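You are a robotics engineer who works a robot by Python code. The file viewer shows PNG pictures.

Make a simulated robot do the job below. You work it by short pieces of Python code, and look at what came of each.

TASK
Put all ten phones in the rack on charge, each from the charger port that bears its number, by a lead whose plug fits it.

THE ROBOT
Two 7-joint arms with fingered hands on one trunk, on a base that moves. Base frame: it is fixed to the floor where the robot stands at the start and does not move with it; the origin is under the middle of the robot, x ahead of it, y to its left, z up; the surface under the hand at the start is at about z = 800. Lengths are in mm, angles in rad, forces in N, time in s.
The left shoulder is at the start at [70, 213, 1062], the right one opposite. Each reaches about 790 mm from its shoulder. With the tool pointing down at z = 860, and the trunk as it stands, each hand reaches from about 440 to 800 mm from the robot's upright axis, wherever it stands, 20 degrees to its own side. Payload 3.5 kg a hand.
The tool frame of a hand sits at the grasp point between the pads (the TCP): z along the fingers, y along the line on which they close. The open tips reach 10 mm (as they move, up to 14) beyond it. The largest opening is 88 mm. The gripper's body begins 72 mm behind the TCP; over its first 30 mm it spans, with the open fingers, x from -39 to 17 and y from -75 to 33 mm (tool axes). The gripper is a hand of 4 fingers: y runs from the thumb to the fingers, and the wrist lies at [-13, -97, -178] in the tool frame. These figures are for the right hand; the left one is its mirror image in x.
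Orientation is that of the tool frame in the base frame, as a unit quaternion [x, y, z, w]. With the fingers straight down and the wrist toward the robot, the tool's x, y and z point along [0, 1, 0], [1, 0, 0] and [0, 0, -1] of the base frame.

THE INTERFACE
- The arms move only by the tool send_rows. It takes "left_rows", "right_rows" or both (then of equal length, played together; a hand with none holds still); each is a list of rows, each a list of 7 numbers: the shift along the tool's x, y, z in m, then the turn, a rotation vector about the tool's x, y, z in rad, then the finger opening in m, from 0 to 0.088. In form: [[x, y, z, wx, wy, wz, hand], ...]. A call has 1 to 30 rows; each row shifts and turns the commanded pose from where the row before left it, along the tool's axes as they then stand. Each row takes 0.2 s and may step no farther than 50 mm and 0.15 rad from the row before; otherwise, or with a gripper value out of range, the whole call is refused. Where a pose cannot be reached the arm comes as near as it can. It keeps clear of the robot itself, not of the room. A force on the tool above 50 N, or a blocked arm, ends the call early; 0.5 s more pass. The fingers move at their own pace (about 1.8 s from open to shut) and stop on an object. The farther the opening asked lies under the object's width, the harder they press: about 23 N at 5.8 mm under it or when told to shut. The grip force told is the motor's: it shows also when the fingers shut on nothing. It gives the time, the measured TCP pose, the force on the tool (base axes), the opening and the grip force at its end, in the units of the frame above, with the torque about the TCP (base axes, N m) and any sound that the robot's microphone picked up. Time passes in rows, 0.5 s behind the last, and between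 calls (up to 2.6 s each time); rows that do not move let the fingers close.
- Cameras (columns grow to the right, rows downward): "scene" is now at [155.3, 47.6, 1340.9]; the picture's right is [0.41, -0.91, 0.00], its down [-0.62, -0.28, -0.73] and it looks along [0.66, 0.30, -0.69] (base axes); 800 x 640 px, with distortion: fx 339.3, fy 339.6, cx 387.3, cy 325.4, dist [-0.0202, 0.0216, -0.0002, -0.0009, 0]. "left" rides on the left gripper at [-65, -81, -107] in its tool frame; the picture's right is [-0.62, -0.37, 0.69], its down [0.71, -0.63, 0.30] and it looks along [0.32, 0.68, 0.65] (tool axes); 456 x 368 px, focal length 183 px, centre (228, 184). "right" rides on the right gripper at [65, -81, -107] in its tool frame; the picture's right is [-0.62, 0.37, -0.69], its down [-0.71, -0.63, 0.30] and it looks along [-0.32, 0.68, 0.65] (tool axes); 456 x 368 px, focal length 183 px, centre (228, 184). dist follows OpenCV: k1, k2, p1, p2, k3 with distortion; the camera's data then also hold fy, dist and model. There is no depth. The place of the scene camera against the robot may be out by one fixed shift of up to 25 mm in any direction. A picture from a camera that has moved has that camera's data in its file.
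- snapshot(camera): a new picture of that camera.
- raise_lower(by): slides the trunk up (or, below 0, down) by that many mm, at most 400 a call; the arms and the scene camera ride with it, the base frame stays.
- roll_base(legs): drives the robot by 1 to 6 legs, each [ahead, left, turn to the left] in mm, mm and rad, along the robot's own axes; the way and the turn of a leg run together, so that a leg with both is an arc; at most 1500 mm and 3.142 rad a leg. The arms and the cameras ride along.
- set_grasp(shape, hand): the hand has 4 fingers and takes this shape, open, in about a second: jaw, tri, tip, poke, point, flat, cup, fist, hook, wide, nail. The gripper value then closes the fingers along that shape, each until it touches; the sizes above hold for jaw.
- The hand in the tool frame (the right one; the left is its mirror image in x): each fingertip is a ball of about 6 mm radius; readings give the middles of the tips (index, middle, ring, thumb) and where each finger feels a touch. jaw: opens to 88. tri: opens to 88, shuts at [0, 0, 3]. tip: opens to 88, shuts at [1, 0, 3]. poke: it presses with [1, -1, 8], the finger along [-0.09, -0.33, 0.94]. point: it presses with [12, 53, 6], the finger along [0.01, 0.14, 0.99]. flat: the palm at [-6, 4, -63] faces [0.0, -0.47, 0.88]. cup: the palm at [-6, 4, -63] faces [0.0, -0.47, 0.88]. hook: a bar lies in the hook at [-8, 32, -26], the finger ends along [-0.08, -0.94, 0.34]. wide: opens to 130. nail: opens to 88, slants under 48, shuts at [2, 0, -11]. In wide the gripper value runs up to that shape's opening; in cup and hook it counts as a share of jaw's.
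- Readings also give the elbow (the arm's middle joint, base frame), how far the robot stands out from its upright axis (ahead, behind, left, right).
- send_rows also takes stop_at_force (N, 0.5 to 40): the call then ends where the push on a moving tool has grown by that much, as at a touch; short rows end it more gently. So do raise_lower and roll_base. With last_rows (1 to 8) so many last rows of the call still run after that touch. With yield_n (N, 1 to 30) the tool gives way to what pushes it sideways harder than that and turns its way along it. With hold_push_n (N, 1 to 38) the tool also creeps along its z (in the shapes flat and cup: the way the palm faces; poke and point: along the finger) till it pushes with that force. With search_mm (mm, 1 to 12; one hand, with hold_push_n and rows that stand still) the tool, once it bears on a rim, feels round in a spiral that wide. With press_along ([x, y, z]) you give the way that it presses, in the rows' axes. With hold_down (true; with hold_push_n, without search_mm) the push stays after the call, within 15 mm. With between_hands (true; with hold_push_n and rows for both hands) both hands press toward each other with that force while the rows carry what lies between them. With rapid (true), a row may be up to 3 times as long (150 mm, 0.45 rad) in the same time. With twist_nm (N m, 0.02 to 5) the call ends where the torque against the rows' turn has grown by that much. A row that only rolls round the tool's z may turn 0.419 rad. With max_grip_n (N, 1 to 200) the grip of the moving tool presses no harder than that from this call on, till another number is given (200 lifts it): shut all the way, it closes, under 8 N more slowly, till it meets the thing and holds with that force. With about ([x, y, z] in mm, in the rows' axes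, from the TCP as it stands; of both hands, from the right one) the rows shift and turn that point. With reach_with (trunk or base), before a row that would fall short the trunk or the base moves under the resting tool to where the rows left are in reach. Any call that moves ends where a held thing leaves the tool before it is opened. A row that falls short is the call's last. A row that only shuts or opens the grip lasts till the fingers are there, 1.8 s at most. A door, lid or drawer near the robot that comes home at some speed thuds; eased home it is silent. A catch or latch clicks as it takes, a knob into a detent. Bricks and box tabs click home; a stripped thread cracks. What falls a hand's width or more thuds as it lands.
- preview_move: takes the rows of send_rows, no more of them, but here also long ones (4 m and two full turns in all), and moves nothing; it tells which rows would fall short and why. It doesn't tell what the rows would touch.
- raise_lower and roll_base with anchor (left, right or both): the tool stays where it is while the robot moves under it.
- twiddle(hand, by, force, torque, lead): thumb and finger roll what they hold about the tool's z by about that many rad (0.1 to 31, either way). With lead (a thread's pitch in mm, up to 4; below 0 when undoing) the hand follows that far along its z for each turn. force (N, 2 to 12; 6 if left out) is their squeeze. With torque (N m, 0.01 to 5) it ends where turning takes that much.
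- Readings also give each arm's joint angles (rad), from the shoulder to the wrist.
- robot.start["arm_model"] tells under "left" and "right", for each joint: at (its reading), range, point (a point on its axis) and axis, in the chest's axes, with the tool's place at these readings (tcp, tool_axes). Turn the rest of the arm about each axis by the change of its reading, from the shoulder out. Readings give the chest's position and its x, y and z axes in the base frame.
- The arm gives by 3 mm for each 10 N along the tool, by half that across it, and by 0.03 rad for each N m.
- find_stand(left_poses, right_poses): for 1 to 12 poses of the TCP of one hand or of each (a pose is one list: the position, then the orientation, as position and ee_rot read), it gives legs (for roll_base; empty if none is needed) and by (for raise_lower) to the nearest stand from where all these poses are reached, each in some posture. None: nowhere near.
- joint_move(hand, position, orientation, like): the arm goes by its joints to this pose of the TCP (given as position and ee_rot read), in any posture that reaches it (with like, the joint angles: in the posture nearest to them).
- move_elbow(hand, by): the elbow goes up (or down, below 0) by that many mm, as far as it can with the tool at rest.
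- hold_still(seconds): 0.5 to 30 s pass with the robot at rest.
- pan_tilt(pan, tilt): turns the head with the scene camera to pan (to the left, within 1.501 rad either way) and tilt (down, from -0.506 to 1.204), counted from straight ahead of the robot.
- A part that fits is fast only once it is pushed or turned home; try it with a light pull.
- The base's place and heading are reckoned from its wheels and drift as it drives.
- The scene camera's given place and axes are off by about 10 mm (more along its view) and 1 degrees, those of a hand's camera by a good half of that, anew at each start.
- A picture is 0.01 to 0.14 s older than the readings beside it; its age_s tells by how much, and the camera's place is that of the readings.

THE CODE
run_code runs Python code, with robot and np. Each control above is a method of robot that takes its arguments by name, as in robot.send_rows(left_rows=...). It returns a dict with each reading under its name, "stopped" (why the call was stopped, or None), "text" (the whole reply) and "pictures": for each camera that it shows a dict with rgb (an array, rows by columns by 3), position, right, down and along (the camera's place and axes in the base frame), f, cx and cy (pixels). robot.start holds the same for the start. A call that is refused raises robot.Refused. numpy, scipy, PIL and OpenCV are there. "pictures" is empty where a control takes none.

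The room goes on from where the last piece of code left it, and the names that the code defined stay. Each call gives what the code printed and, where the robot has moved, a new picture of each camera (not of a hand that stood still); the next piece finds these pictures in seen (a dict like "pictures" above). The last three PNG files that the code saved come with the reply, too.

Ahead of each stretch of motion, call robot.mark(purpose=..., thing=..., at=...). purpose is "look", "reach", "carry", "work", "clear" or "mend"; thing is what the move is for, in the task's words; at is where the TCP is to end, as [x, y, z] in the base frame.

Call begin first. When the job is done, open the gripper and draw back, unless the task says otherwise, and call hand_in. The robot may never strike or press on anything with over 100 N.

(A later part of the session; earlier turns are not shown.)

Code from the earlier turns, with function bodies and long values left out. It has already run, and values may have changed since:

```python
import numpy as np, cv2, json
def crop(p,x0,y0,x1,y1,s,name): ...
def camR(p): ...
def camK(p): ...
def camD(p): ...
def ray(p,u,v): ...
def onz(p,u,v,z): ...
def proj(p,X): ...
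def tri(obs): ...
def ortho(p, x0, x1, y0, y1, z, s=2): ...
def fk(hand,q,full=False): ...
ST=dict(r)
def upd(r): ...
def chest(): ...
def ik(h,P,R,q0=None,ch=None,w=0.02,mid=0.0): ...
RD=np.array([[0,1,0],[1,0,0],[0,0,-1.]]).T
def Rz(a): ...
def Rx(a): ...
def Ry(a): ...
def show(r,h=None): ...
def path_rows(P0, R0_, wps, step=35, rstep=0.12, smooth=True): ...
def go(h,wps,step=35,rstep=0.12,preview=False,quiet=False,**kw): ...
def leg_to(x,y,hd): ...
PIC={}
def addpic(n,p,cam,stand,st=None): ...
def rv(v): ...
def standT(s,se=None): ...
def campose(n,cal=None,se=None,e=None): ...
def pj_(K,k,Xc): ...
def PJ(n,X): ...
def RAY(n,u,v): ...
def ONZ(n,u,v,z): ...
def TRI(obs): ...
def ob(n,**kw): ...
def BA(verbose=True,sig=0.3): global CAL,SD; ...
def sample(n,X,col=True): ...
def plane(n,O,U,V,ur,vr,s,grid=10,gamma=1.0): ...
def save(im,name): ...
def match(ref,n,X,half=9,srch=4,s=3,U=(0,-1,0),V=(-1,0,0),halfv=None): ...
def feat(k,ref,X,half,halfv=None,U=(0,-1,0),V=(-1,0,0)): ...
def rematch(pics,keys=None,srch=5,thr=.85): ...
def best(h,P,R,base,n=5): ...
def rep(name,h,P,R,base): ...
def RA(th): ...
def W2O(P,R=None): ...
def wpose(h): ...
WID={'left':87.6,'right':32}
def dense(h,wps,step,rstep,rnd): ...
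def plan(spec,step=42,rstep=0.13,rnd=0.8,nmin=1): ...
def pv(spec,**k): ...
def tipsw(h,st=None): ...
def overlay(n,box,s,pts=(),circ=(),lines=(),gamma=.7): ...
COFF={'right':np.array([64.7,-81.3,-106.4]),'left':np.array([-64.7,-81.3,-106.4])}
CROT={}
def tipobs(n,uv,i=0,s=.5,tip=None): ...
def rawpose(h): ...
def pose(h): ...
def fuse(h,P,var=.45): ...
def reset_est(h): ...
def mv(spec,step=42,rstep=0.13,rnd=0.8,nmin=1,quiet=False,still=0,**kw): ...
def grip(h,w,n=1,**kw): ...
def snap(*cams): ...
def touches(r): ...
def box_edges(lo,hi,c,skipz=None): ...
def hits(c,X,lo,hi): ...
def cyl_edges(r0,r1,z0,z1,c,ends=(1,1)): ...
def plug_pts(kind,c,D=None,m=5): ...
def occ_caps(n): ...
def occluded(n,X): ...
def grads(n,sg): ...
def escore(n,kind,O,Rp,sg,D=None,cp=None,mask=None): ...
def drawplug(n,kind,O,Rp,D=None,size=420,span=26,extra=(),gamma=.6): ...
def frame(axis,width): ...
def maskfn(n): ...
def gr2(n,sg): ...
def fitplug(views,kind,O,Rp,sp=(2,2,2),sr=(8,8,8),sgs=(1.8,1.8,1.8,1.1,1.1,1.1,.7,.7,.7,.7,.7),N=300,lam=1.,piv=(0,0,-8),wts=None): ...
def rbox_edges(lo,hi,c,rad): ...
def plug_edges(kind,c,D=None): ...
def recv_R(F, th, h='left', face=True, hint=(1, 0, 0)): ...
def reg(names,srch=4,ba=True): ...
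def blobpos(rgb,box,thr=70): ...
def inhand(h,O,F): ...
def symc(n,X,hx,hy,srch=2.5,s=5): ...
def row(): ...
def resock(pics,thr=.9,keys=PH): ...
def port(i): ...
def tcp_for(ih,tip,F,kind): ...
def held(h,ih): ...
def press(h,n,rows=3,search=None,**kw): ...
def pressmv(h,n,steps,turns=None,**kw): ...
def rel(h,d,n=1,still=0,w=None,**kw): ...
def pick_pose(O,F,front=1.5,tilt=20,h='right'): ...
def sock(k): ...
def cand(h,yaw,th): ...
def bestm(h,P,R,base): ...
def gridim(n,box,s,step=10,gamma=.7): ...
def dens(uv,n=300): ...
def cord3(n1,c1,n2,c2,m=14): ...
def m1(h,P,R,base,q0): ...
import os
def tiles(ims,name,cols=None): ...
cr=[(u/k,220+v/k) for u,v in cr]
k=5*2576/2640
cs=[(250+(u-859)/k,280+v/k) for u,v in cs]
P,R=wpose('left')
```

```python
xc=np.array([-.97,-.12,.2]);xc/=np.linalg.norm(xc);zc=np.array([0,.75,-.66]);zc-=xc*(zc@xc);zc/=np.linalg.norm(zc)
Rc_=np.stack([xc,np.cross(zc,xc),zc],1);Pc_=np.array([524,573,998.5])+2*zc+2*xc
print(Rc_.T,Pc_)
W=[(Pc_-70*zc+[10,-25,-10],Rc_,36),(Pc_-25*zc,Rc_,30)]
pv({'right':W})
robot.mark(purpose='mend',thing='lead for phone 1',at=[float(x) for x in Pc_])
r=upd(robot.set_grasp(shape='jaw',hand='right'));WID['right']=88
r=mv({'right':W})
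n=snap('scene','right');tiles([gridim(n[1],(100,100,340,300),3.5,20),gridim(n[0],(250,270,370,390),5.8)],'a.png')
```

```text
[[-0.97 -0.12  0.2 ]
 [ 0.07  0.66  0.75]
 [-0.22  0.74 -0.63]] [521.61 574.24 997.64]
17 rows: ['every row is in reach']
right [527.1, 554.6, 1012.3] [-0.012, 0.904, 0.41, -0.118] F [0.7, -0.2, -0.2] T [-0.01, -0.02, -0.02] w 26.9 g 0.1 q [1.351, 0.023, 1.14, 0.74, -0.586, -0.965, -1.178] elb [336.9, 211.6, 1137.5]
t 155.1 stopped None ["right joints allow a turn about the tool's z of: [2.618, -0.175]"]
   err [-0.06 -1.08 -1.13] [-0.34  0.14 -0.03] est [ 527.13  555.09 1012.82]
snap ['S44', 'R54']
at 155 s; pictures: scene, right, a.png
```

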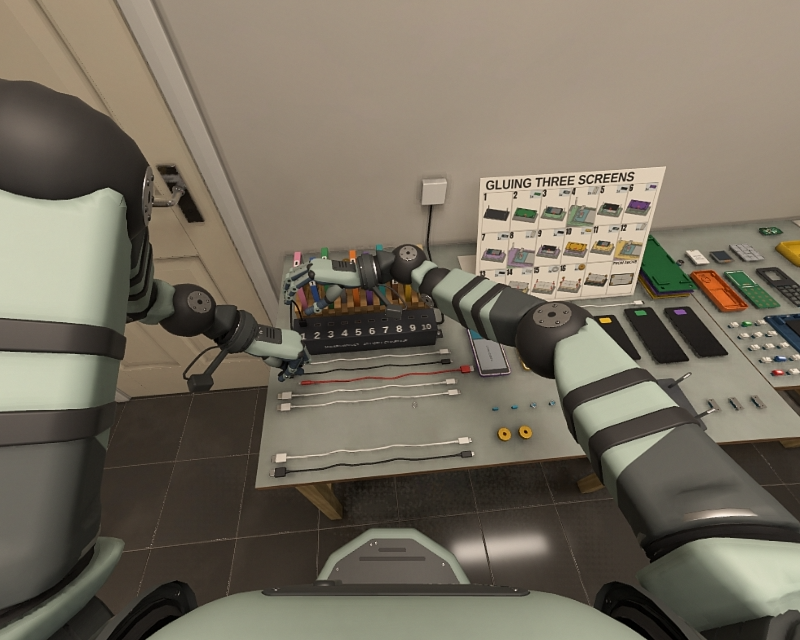

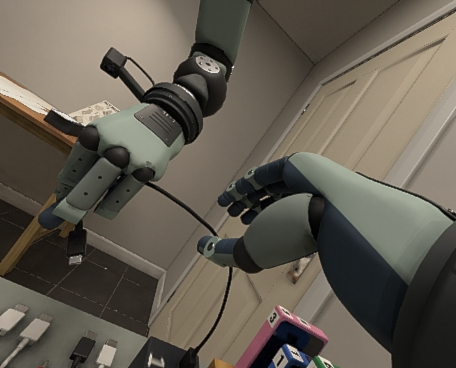

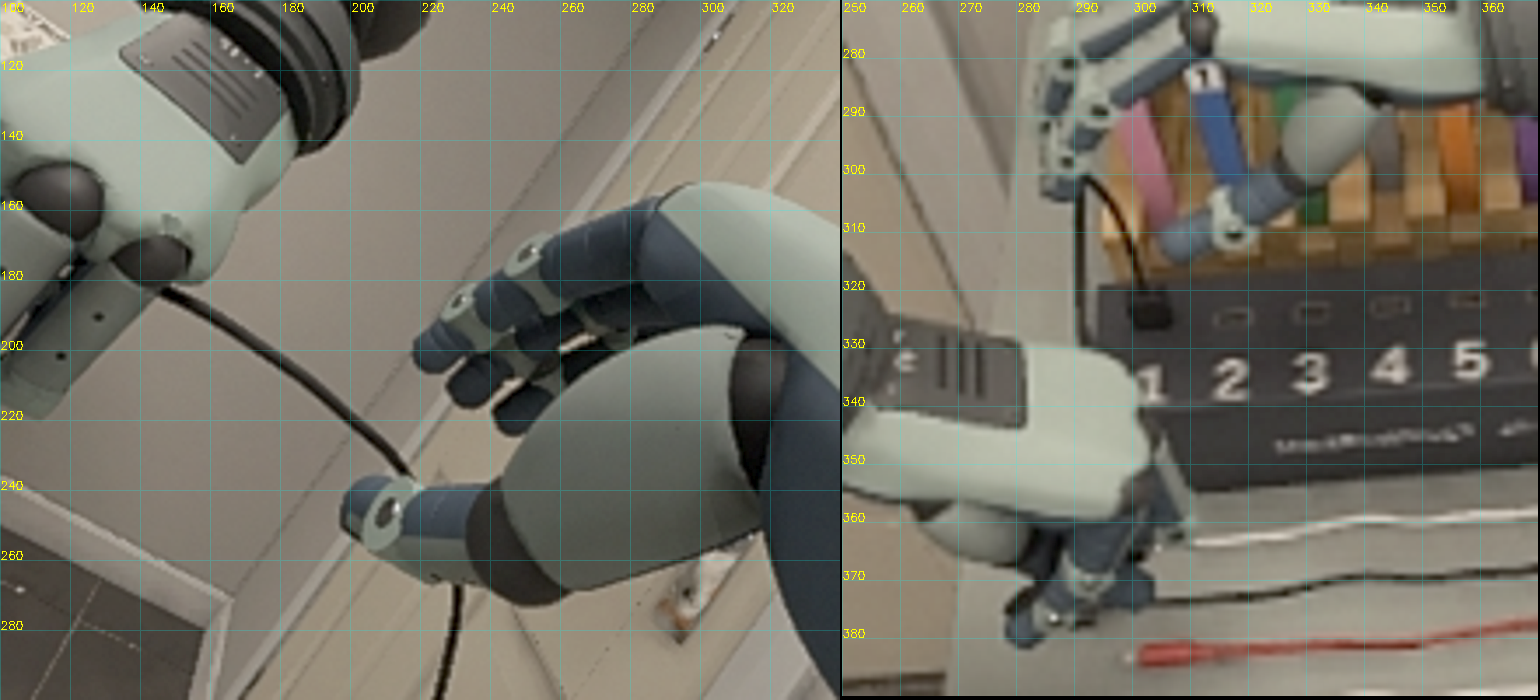

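```python
reg(['S44','R54'])
C=cord3('R54',[(226,300),(229,285),(231,268),(226,250),(217,235),(200,219),(180,203),(160,190),(146,183)][::1],'R53',cr[2:]+[(60,395),(45,425)])
print(C[6:])
print(PJ('R54',[[533.4,574.3,995.9],[525.2,573.2,998.6],[510.8,571.6,1000.5]]))
```

```text
{'S44': (25, array([-0. , -0. ,  0.1,  0. ,  0. , -0.1])), 'R54': (1, array([-0.1, -0.4,  0.2,  0.5,  0.1,  0.5]))}
[[ 530.73  564.79 1000.92    0.09  110.78]
 [ 520.96  566.91 1002.3     0.07  120.87]
 [ 510.35  565.99 1003.64    0.1   131.61]
 [ 500.48  566.48 1004.57    0.05  141.53]
 [ 490.89  568.25 1004.86    0.03  151.29]
 [ 481.36  569.51 1004.72    0.02  160.91]
 [ 472.69  567.22 1004.96    1.16  169.87]
 [ 468.43  555.23 1008.83    8.74  183.17]]
[[212.22 234.33]
 [206.65 227.47]
 [194.39 217.43]]
at 155 s; pictures: none, as the robot has not moved
```

```python
C=cord3('R54',[(217,235),(208,226.5),(200,219),(190,211),(180,203)],'S44',[(291.2,303),(291.2,310),(291.2,320),(291.6,329),(292,336)],m=6)
print(C);print((C[:,:3]-Pc_)@Rc_)
```

```text
[[ 537.62  574.83  997.58    0.06    0.  ]
 [ 528.12  573.48  999.45    0.04    9.78]
 [ 519.    572.17 1001.36    0.01   19.19]
 [ 510.23  571.   1002.71    0.04   28.14]
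 [ 501.72  569.89 1003.58    0.03   36.76]
 [ 493.54  568.65 1004.64    0.07   45.11]]
[[-15.65   1.51  -3.09]
 [ -5.88   1.33  -3.17]
 [  3.54   1.23  -3.31]
 [ 12.47   0.83  -3.08]
 [ 21.05   0.13  -2.57]
 [ 29.37  -0.49  -2.34]]
at 155 s; pictures: none, as the robot has not moved
```

```python
r=mv({'right':[(Pc_+Rc_@[0,1,-.5],Rc_,22)]},step=15)
r=grip('right',0,1,max_grip_n=8)
n=snap('scene','right');tiles([gridim(n[1],(100,100,340,300),3.5,20),gridim(n[0],(250,270,370,390),5.8)],'a.png')
```

```text
right [521.4, 575.7, 997.9] [-0.012, 0.903, 0.413, -0.117] F [-0.2, -0.9, 0.1] T [-0.05, 0.0, -0.04] w 20.5 g 0.0 q [1.304, -0.035, 1.148, 0.681, -0.578, -0.965, -1.204] elb [336.0, 229.6, 1123.8]
t 156.0 stopped None ["right joints allow a turn about the tool's z of: [2.618, -0.175]"]
   err [-0.4   1.17 -0.8 ] [ 0.02  0.06 -0.12] est [521.66 574.92 998.44]
right [521.5, 575.3, 998.1] [-0.012, 0.903, 0.413, -0.117] F [0.8, 0.4, -0.1] T [0.07, -0.02, 0.04] w 0.0 g 6.0 q [1.306, -0.035, 1.147, 0.681, -0.578, -0.963, -1.204] elb [336.0, 229.6, 1123.8]
t 157.4 stopped None ['left_mean force: [-0.23, 0.17, 0.07]', 'right_mean force: [-0.23, -0.03, 0.06]', "right joints allow a turn about the tool's z of: [2.618, -0.175]"]
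   tips [[4.6, 1.1, 3.4], [-9.6, 2.3, 4.2], [-22.5, 0.3, -0.1], [-0.1, -5.6, 4.1]]
snap ['S45', 'R55']
at 157 s; pictures: scene, right, a.png
```

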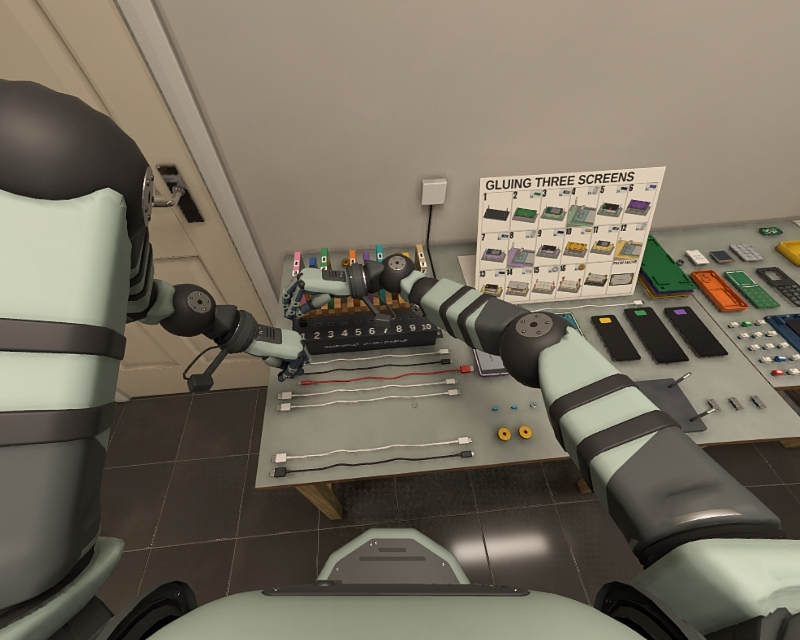

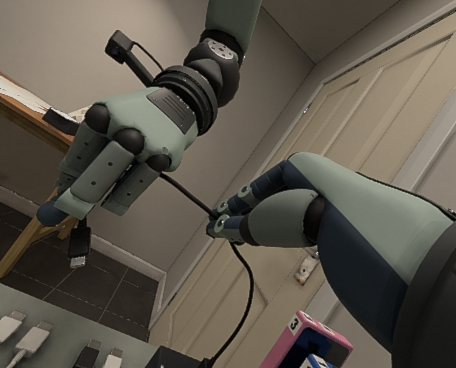

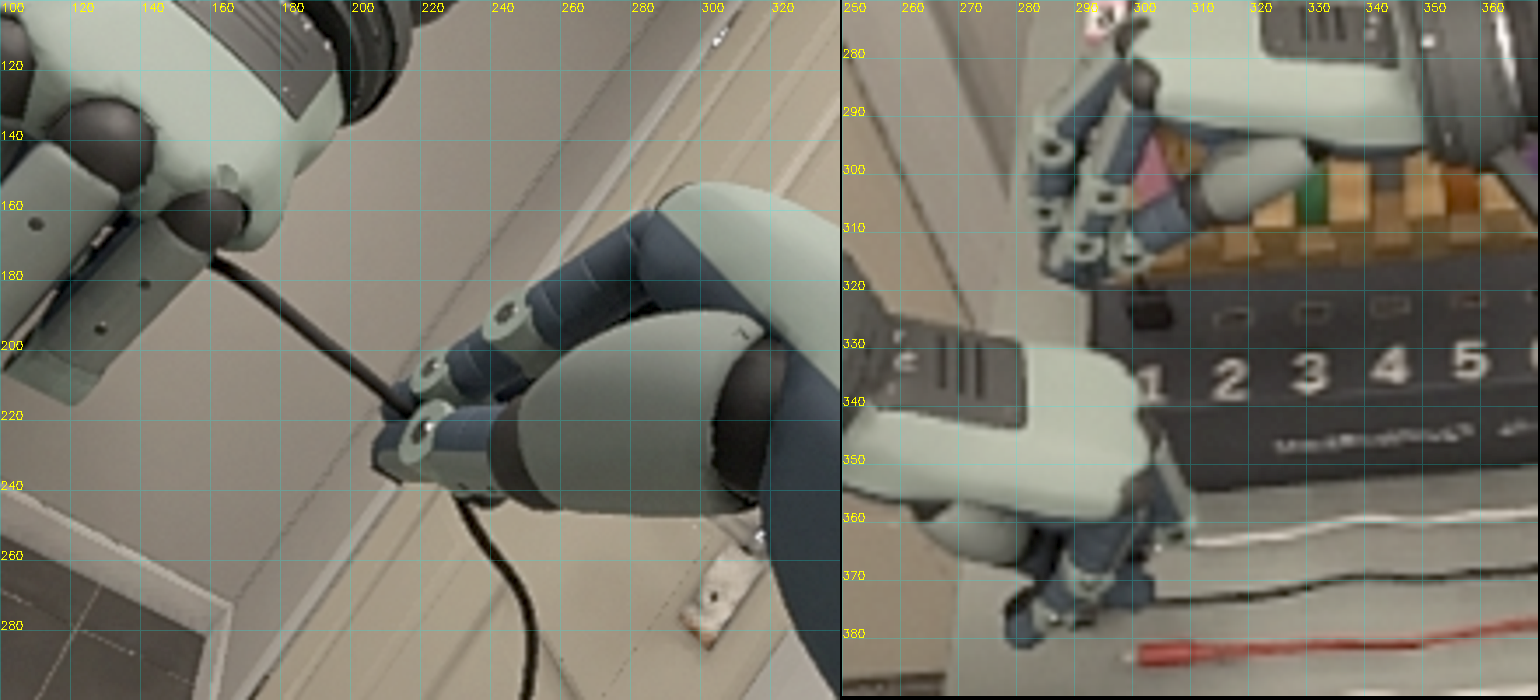

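```python
robot.mark(purpose='mend',thing='lead for phone 1',at=[424,572,945])
r=upd(robot.set_grasp(shape='jaw',hand='left'));WID['left']=88;reset_est('left');show(r,'left');print(ST['left_fingertips'])
n=snap('scene','right','left');tiles([overlay(n[1],(0,100,280,368),2.5),overlay(n[0],(250,270,370,420),4.4)],'a.png')
```

```text
left [423.5, 571.8, 947.0] [0.995, 0.088, -0.045, 0.004] F [0.7, 0.4, -0.3] T [0.01, 0.01, 0.03] w 79.5 g 0.0 q [2.166, -0.091, -0.525, 1.948, -1.161, -0.195, -1.241] elb [340.2, 607.6, 1358.6]
t 158.3 stopped None []
[[-4.7, 47.1, 3.2], [10.9, 43.8, 4.1], [23.1, 43.8, 1.2], [2.1, -41.8, 3.1]]
snap ['S46', 'R56', 'L48']
at 159 s; pictures: scene, left, a.png
```

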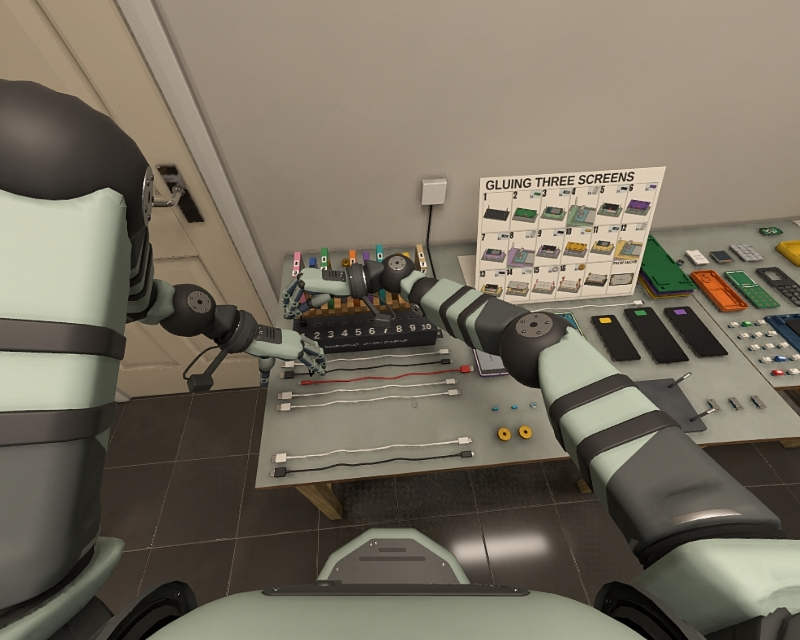

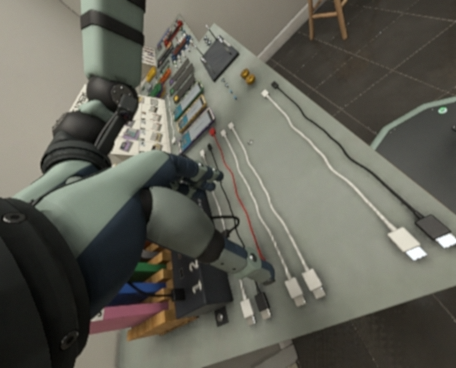

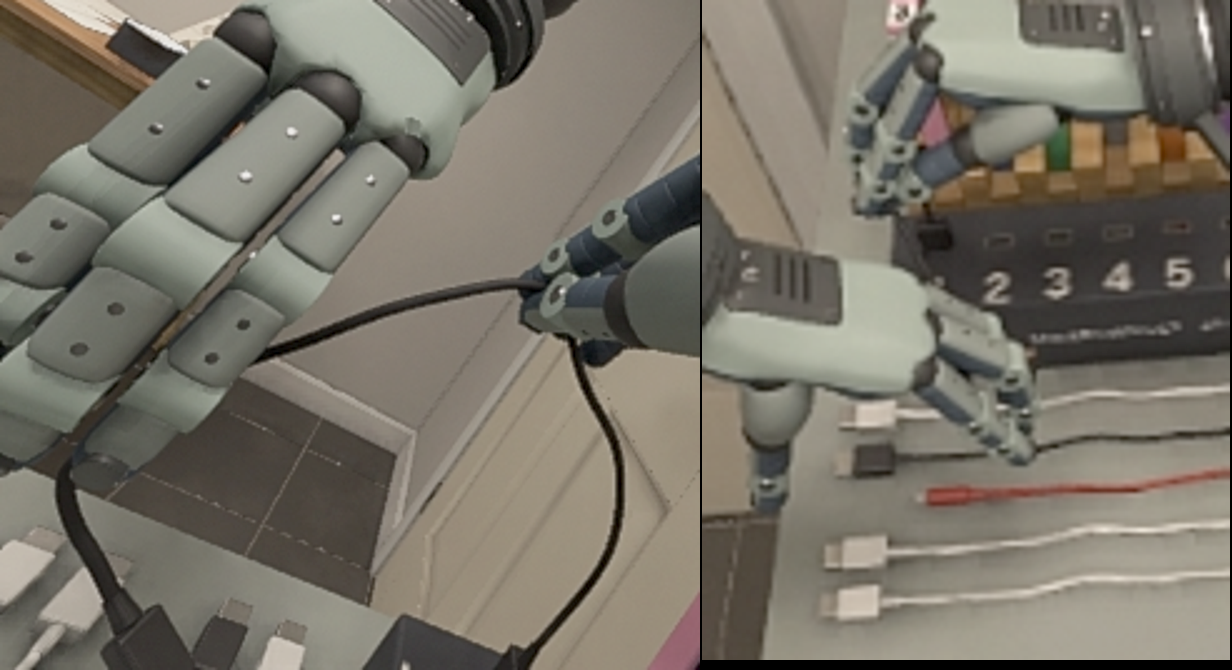

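```python
r=upd(robot.hold_still(seconds=2))
n=snap('scene','right','left');tiles([overlay(n[1],(0,100,280,368),2.5),overlay(n[0],(250,270,370,420),4.4),overlay(n[2],(140,140,300,320),3.7)],'a.png')
```

```text
snap ['S47', 'R57', 'L49']
at 162 s; pictures: scene, a.png
```

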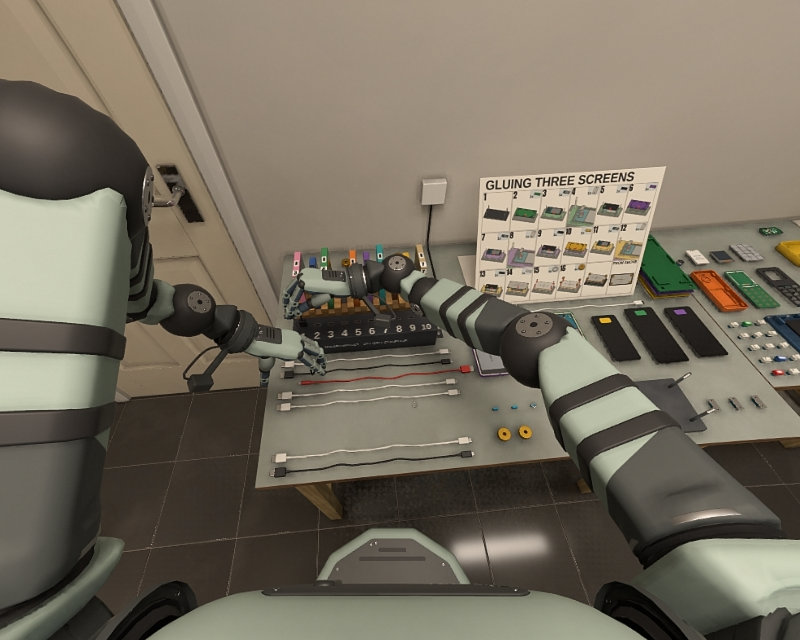

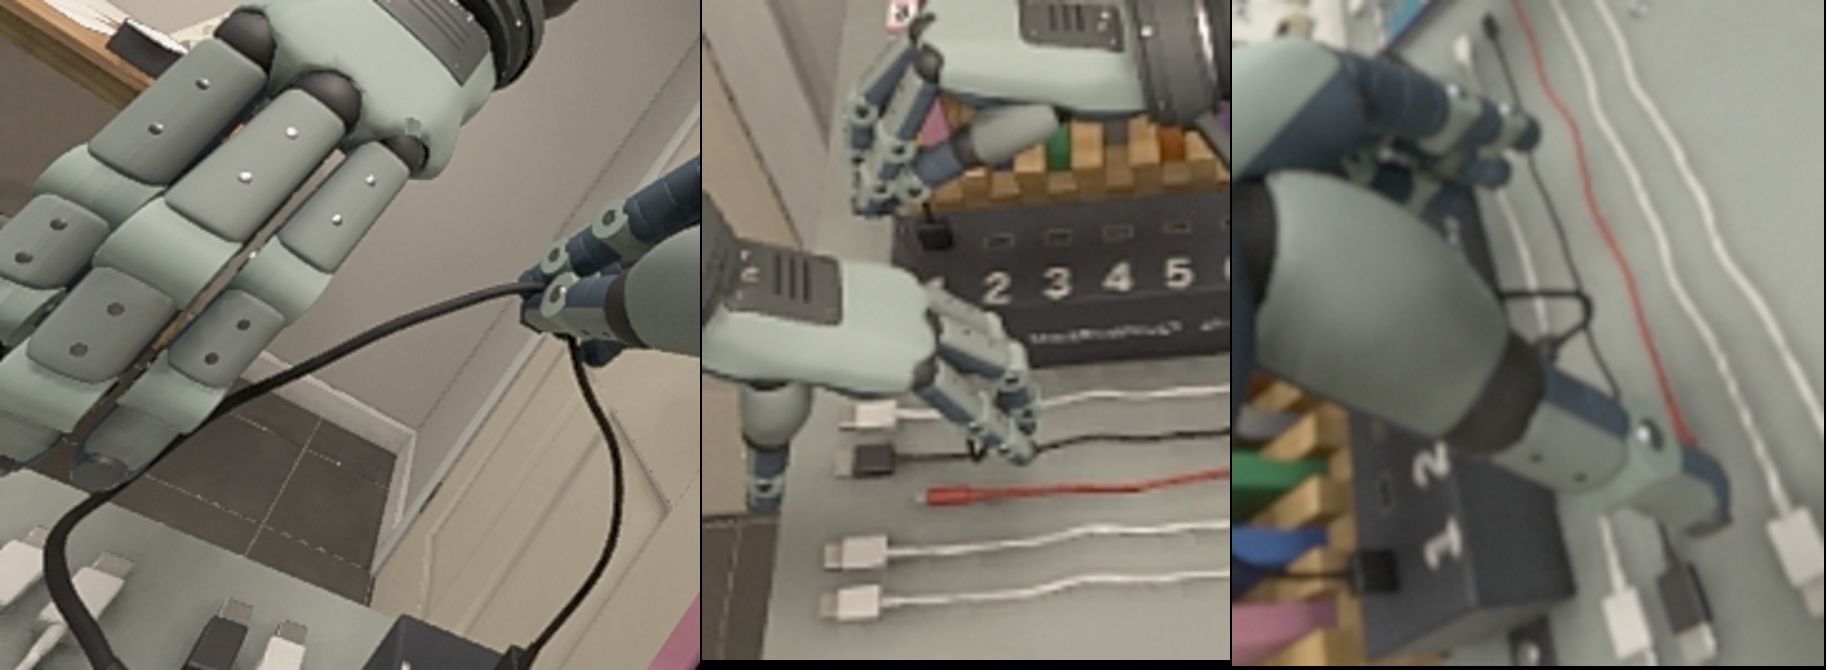

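```python
reg(['S47','L49'])
K=TRI({'R57':(22,322),'L49':(236,222.5),'S47':(312,373.5)});print(K)
print(TRI({'R57':(45,368),'L49':(226,233)}),[RAY('R57',45,368)],RAY('L49',226,233))
tiles([gridim('L49',(190,200,260,270),9),gridim('R57',(0,280,90,368),7)],'a.png')
```

```text
{'S47': (25, array([ 0. , -0. , -0. ,  0. , -0.1,  0.1])), 'L49': (10, array([ 0.2,  0.8,  0.3, -0.9,  0.1, -0.8]))}
[453.53 550.58 895.45]
[479.19 546.64 880.94] [(array([ 476.98,  436.  , 1020.44]), array([ 0.01,  0.62, -0.79]))] (array([ 354.15,  646.39, 1062.45]), array([ 0.52, -0.41, -0.75]))
at 162 s; pictures: a.png
```

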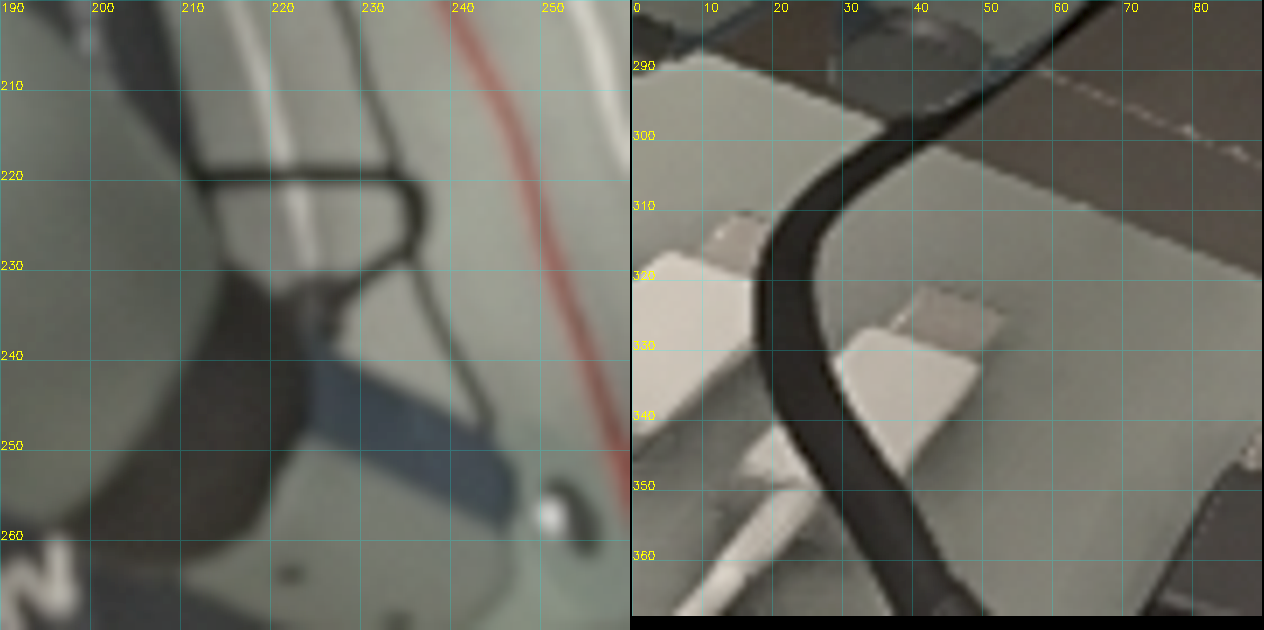

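```python
Rl=Rz(-35)@Ry(-30)@Rx(-15)@RD;Pl=np.array([425,615,930.])
print(Rl.T,Pl+Rl@[-13*-1,-97,-178],Pl+Rl@[-65,-81,-107])
W=[(np.array([415,600,950.]),Rz(-60)@Ry(-12)@Rx(-10)@RD,70),(Pl,Rl,60)]
pv({'left':W})
robot.mark(purpose='mend',thing='phone plug for phone 1',at=[425,615,930])
r=mv({'left':W});r=upd(robot.set_grasp(shape='tip',hand='left'));WID['left']=88
n=snap('scene','left','right');reg(n[:2]);X=np.array([490,545,875.])
def around(n,X,span=40,size=500,grid=True):
    R,t=campose(n);c=PJ(n,X);hp=max(10,int(span*PIC[n]['K'][0,0]/max(20,((X-t)@R)[2])));b=(int(c[0])-hp,int(c[1])-hp,int(c[0])+hp,int(c[1])+hp)
    im=gridim(n,b,size/2/hp,10 if hp<60 else 20,gamma=.6) if grid else overlay(n,b,size/2/hp,gamma=.6)
    cv2.putText(im,n,(size-50,size-8),0,.55,(0,255,0),1);return im
tiles([around(m,X,60,600) for m in n],'a.png')
```

```text
[[ 0.66  0.72 -0.22]
 [ 0.71 -0.5   0.5 ]
 [ 0.25 -0.49 -0.84]] [ 320.77  759.55 1027.49] [298.19 660.96 993.58]
9 rows: ['every row is in reach']
left [424.4, 615.4, 929.8] [0.866, 0.411, 0.008, 0.284] F [-0.1, 0.2, 0.3] T [-0.02, 0.0, 0.02] w 59.5 g 0.1 q [2.014, 0.745, -0.314, 2.142, -1.21, 0.099, -1.564] elb [297.1, 829.1, 1275.3]
t 164.8 stopped None ["left joints allow a turn about the tool's z of: [2.618, -1.047]"]
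   err [-0.6  0.4 -0.2] [ 0.28 -0.09 -0.12] est [424.75 615.17 929.92]
snap ['S48', 'L50', 'R58']
{'S48': (26, array([ 0. , -0. , -0.1,  0.1,  0. , -0.1])), 'L50': (14, array([ 0.3,  0.3,  0.2, -1.1, -0.4,  0.5]))}
at 167 s; pictures: scene, left, a.png
```

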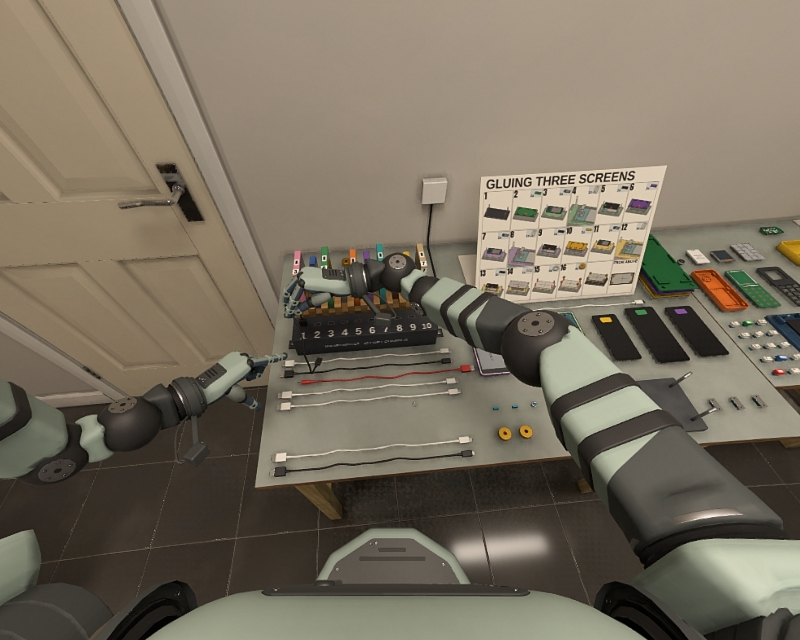

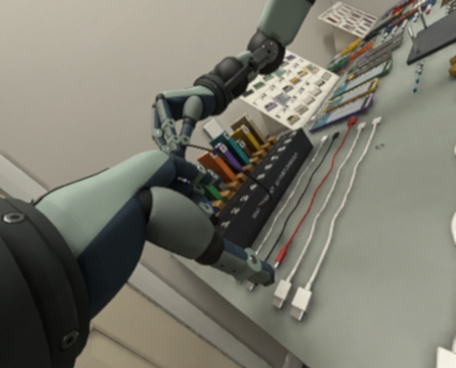

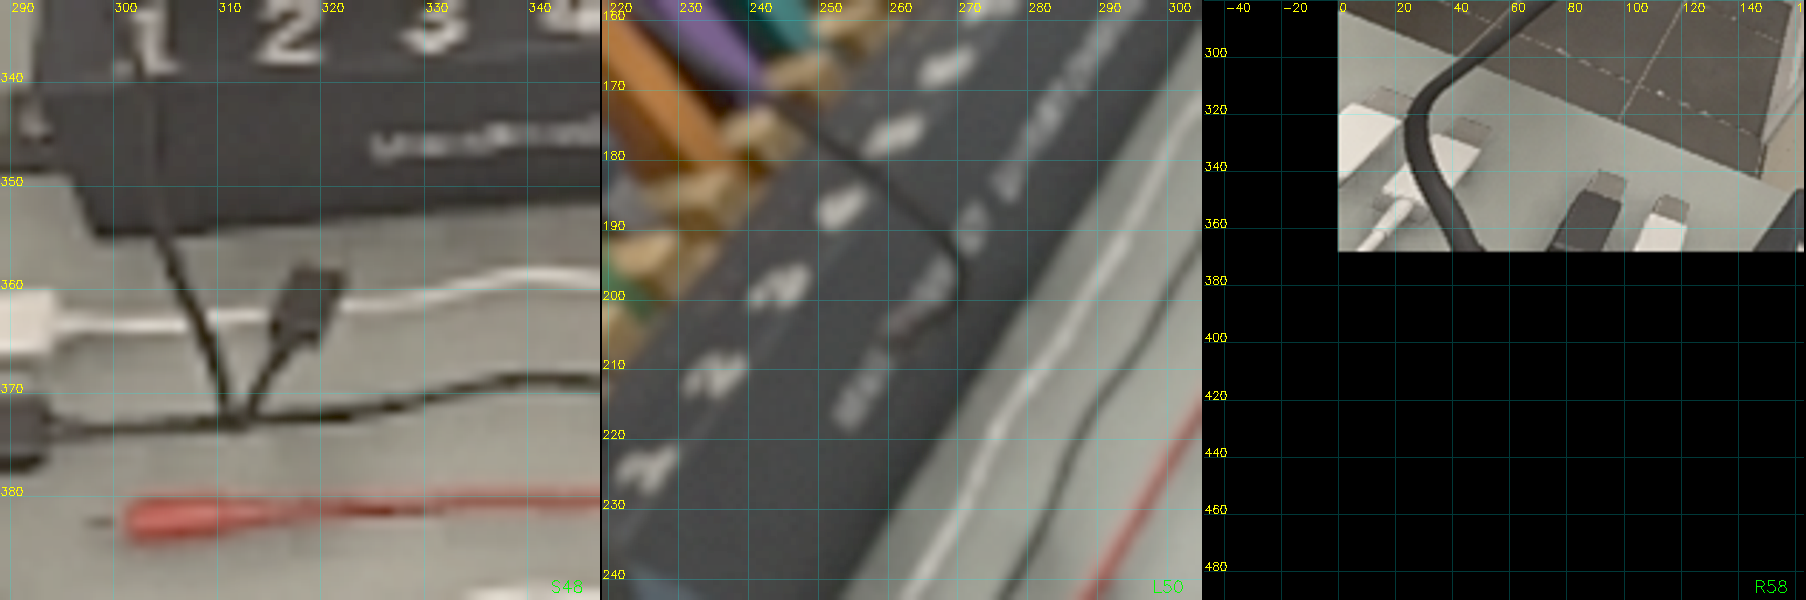

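```python
bk=TRI({'S48':(317.3,365.3),'L50':(263,204.5)});print(bk,TRI({'S48':(314.5,369),'L50':(269,201),'R58':(37,355)}))
ax=np.array([.85,-.2,-.5]);ax/=np.linalg.norm(ax)
for wv in ([0,1,0],[0,1,.5],[0,1,-.5]):
    O,F=fitplug(['S48','L50'],'M',bk+ax*19,frame(ax,wv),sp=(2,2,2),sr=(12,12,15),piv=(0,0,-19));print(O,F.T)
def enh(n,box,s,lo=None,hi=None):
    x0,y0,x1,y1=box;a=PIC[n]['p']['rgb'][y0:y1,x0:x1].astype(float);lo=np.percentile(a,1) if lo is None else lo;hi=np.percentile(a,85) if hi is None else hi
    return cv2.resize((np.clip((a-lo)/(hi-lo),0,1)*255).astype(np.uint8),None,fx=s,fy=s,interpolation=cv2.INTER_CUBIC)
tiles([drawplug('S48','M',O,F,size=380),drawplug('L50','M',O,F,size=380),enh('L50',(235,185,280,230),16,40,100)],'a.png')
```

```text
[485.53 548.6  871.74] [470.15 550.41 879.91]
fit M score 35.4 shift [-0.59 -0.39  0.38] turn [-2.2  -1.12 10.78]
[501.86 543.74 862.48] [[ 0.28  0.96  0.05]
 [ 0.43 -0.17  0.88]
 [ 0.86 -0.22 -0.46]]
fit M score 37.5 shift [-0.63 -0.43  0.4 ] turn [-2.76  0.54 -3.04]
[501.92 544.17 862.39] [[ 0.34  0.91  0.23]
 [ 0.37 -0.35  0.86]
 [ 0.87 -0.21 -0.45]]
fit M score 30.9 shift [ 0.37 -1.07  1.08] turn [-1.12  2.58  1.7 ]
[502.05 545.45 860.73] [[-0.06  0.92 -0.38]
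 [ 0.52  0.35  0.78]
 [ 0.85 -0.15 -0.5 ]]
at 167 s; pictures: a.png
```

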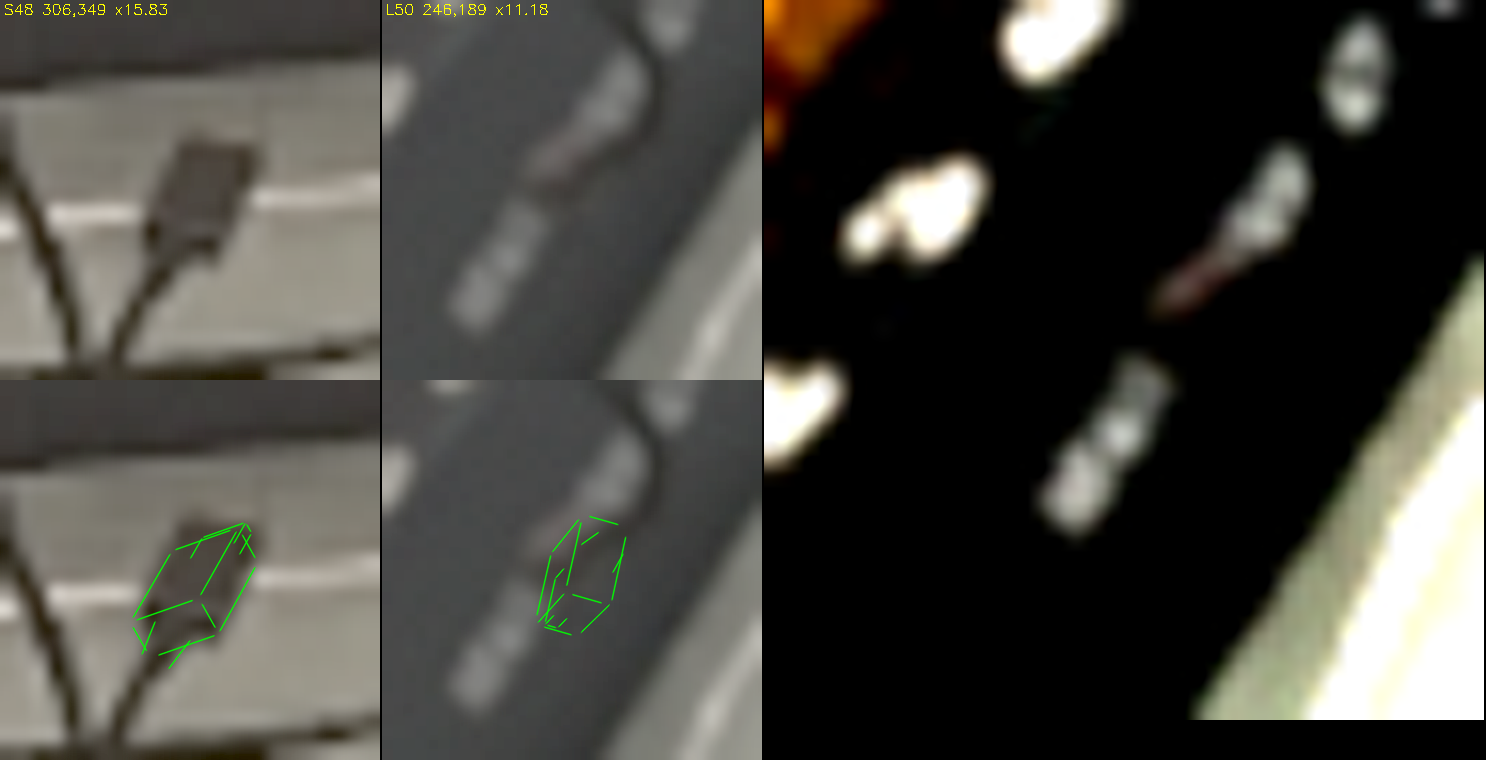

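```python
P,R=wpose('right');Rn=Rz(-22)@Ry(40)@R@Rx(0);Rn=rv(np.radians(-12)*-Rn[:,0])@Rn if (rv(np.radians(-12)*-Rn[:,0])@Rn)[2,2]<Rn[2,2] else rv(np.radians(-12)*Rn[:,0])@Rn
Pn=np.array([552,582,1014.]);print(Rn.T,Pn+Rn@[-13,-97,-178],np.linalg.norm(Pn-[594,585,882]))
W={'right':[(Pn,Rn,0)],'left':[(np.array([400,650,975.]),Rl,40)]}
pv(W,rstep=.07)
robot.mark(purpose='mend',thing='lead for phone 1',at=[552,582,1014])
r=mv(W,rstep=.07,still=8)
n=snap('scene','left','right');reg(n);X=np.array([480,580,920.])
tiles([around(m,X,70,600) for m in n],'a.png')
```

```text
[[-0.61  0.12  0.78]
 [ 0.68  0.59  0.44]
 [-0.4   0.8  -0.44]] [ 566.05  380.91 1039.09] 138.55323886506588
12 rows: ['every row is in reach']
right [551.6, 581.8, 1013.2] [0.243, 0.814, 0.383, -0.362] F [0.3, 0.2, -0.4] T [0.0, -0.02, -0.01] w 0.0 g 8.0 q [1.318, 0.014, 1.283, 0.782, -0.284, -0.747, -0.731] elb [337.0, 216.0, 1130.2]
t 173.0 stopped None ['left_mean force: [-0.12, 0.09, 0.01]', 'right_mean force: [-0.21, 0.07, 0.03]', "left joints allow a turn about the tool's z of: [2.443, -0.698]", "right joints allow a turn about the tool's z of: [1.745, -0.175]"]
   err [-0.4 -0.2 -0.8] [-0.1  -0.38  0.19] est [ 551.89  581.94 1013.77]
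left [401.6, 650.4, 974.4] [0.866, 0.412, 0.007, 0.284] F [-0.6, 0.5, 0.0] T [0.03, 0.01, -0.04] w 39.6 g 0.1 q [2.293, 0.792, -0.588, 2.248, -1.197, -0.061, -1.567] elb [257.9, 847.7, 1320.2]
t 173.0 stopped None ['left_mean force: [-0.12, 0.09, 0.01]', 'right_mean force: [-0.21, 0.07, 0.03]', "left joints allow a turn about the tool's z of: [2.443, -0.698]", "right joints allow a turn about the tool's z of: [1.745, -0.175]"]
   err [ 1.6  0.4 -0.6] [ 0.23  0.05 -0.06] est [400.57 650.14 974.79]
snap ['S49', 'L51', 'R59']
{'S49': (28, array([ 0. ,  0. , -0. ,  0.1,  0.1, -0.2])), 'L51': (15, array([-0.2,  0.3,  0.1, -0.8, -0.9, -0. ])), 'R59': (0, array([0., 0., 0., 0., 0., 0.]))}
at 173 s; pictures: scene, right, left, a.png
```

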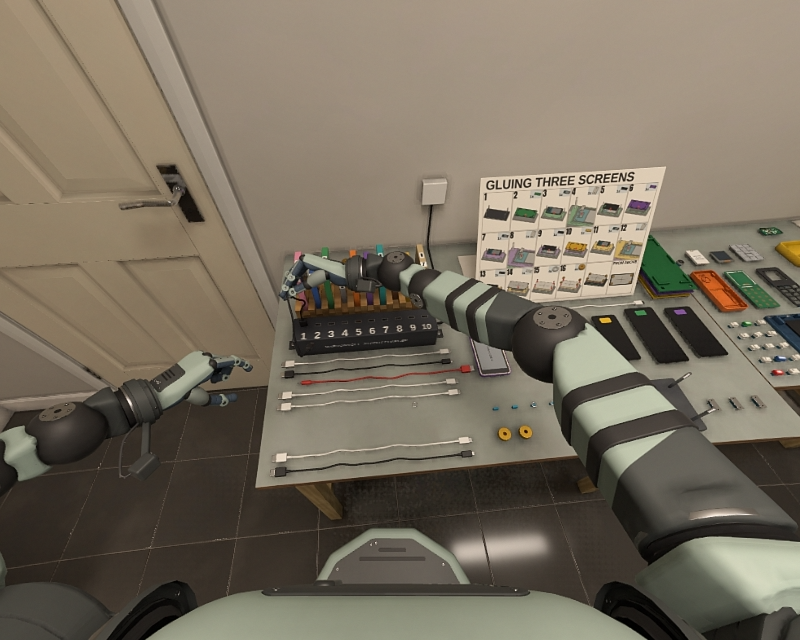

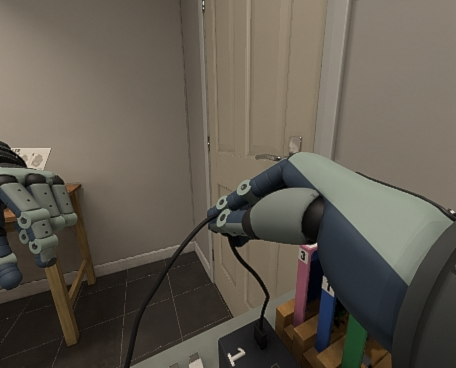

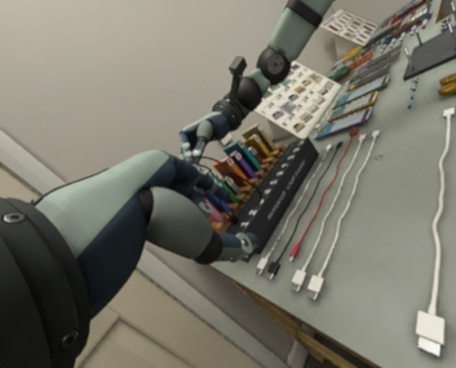

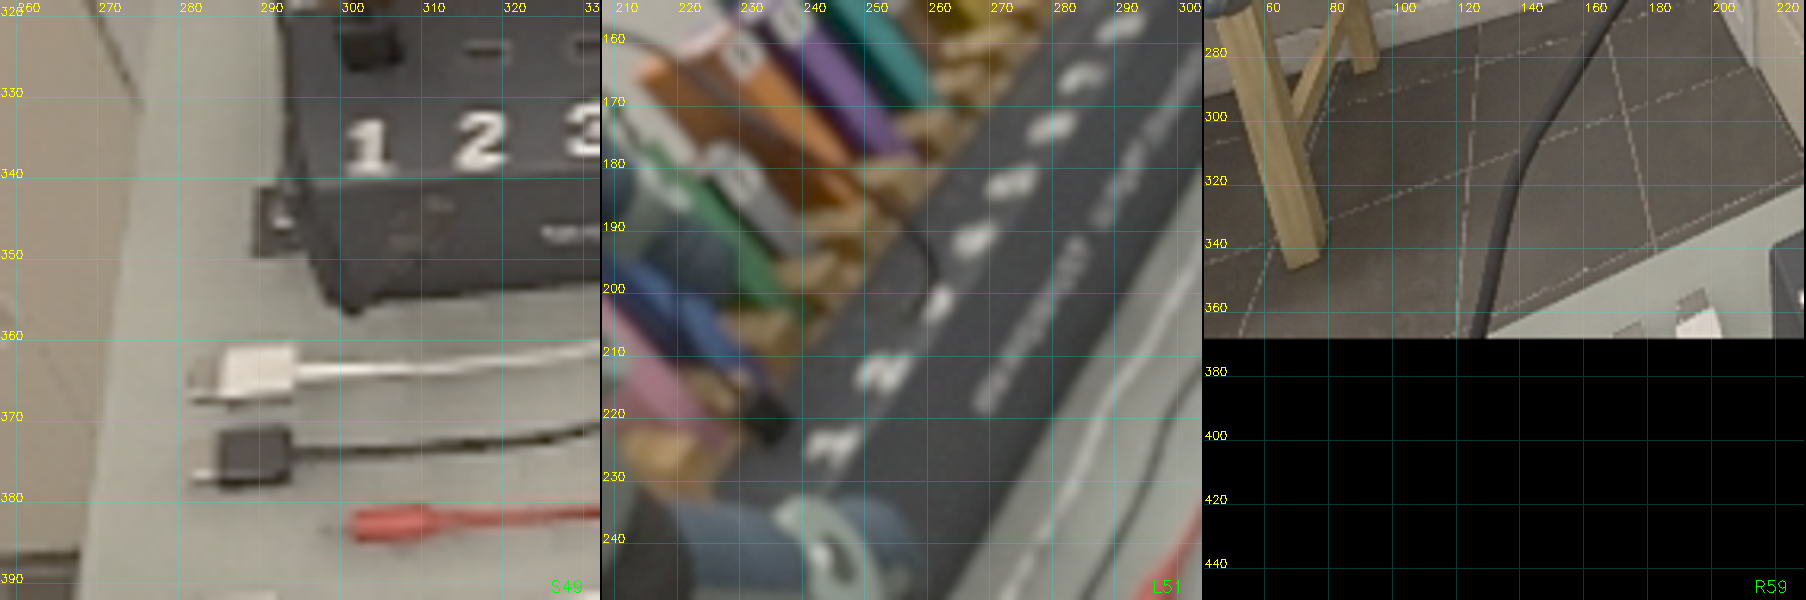

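```python
def camuv(h,P,R,X):
    Rc=R@CROT[h];t=P+R@COFF[h];v=(np.array(X,float)-t)@Rc;return np.round(np.r_[228+183*v[0]/v[2],184+183*v[1]/v[2],v[2]]),np.round(t)
Pn=np.array([520,585,997.])
for yaw in(0,-15):
  for roll in (20,30):
    Rn=Rz(yaw)@Rx(-roll)@Rc_
    print(yaw,roll,Rn[:,2],camuv('right',Pn,Rn,[492,565,866]),Pn+Rn@[-13,-97,-178],m1('right',Pn,Rn,(1,430.6,1212.6,-4),ST['right_joint angles']))
```

```text
0 20 [-0.22  0.48 -0.85] (array([106., 312., 161.]), array([ 475.,  460., 1063.])) [ 565.11  414.94 1098.52] 0.34
0 30 [-0.22  0.33 -0.92] (array([120., 289., 183.]), array([ 475.,  473., 1084.])) [ 565.11  435.15 1126.51] 0.27
-15 20 [-0.09  0.52 -0.85] (array([108., 323., 156.]), array([ 444.,  476., 1063.])) [ 519.56  409.06 1098.52] 0.5
-15 30 [-0.13  0.37 -0.92] (array([121., 299., 179.]), array([ 447.,  489., 1084.])) [ 524.79  428.58 1126.51] 0.43
at 173 s; pictures: none, as the robot has not moved
```

```python
def Rzy(z,y):
    z=np.array(z,float);z/=np.linalg.norm(z);y=np.array(y,float);y-=z*(y@z);y/=np.linalg.norm(y);return np.stack([np.cross(y,z),y,z],1)
Rn=Rz(-12)@Rx(-22)@Rc_;Rl=Rzy([.55,-.68,-.48],[.35,-.3,.88]);Pl=np.array([490,565,875.])-90*Rl[:,2]
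W={'right':[(Pn,Rn,0)],'left':[(Pl,Rl,32)]}
print(Pl,Pl+Rl@[13,-97,-178]);pv(W,rstep=.07)
pv({'left':[(Pl,Rl,32),(Pl+90*Rl[:,2],Rl,32)]})
robot.mark(purpose='mend',thing='lead for phone 1',at=[520,585,997])
r=mv(W,rstep=.07,still=10)
n=snap('scene','left','right');reg(n);X=np.array([492,565,870.])
tiles([around(m,X,60,600) for m in n],'a.png')
```

```text
[440.38 626.34 918.3 ] [316.41 787.26 918.25]
12 rows: ['every row is in reach']
8 rows: ['every row is in reach']
right [519.8, 585.4, 996.1] [0.111, 0.96, 0.241, -0.093] F [0.7, 0.5, -0.4] T [0.02, 0.0, 0.0] w 0.0 g 8.3 q [1.674, 0.019, 0.948, 1.147, -0.211, -0.485, -1.147] elb [350.2, 209.1, 1229.9]
t 177.5 stopped None ['left_mean force: [-0.02, -0.15, 0.07]', 'right_mean force: [0.12, 0.14, -0.29]', "left joints allow a turn about the tool's z of: [1.745, -1.745]", "right joints allow a turn about the tool's z of: [1.92, -0.524]"]
   err [-0.2  0.4 -0.9] [-0.34  0.12 -0.02] est [519.95 585.11 996.76]
left [442.2, 625.3, 918.5] [0.797, 0.322, 0.15, 0.488] F [0.3, 0.1, 0.5] T [-0.01, 0.01, -0.02] w 33.0 g 0.0 q [1.194, 1.047, 0.515, 1.684, -1.452, -0.281, -1.766] elb [238.0, 876.2, 1130.3]
t 177.5 stopped None ['left_mean force: [-0.02, -0.15, 0.07]', 'right_mean force: [0.12, 0.14, -0.29]', "left joints allow a turn about the tool's z of: [1.745, -1.745]", "right joints allow a turn about the tool's z of: [1.92, -0.524]"]
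   err [ 1.82 -1.04  0.2 ] [-0.19 -0.05  0.16] est [441.03 625.97 918.37]
snap ['S50', 'L52', 'R60']
{'S50': (30, array([-0. , -0. , -0. ,  0.1,  0.1, -0.1])), 'L52': (3, array([ 0.3,  0.3,  0.1, -0.7, -1.2, -0.2])), 'R60': (3, array([-0.3,  0.1, -0.4, -0.4, -0.4,  0.5]))}
at 178 s; pictures: scene, right, left, a.png
```

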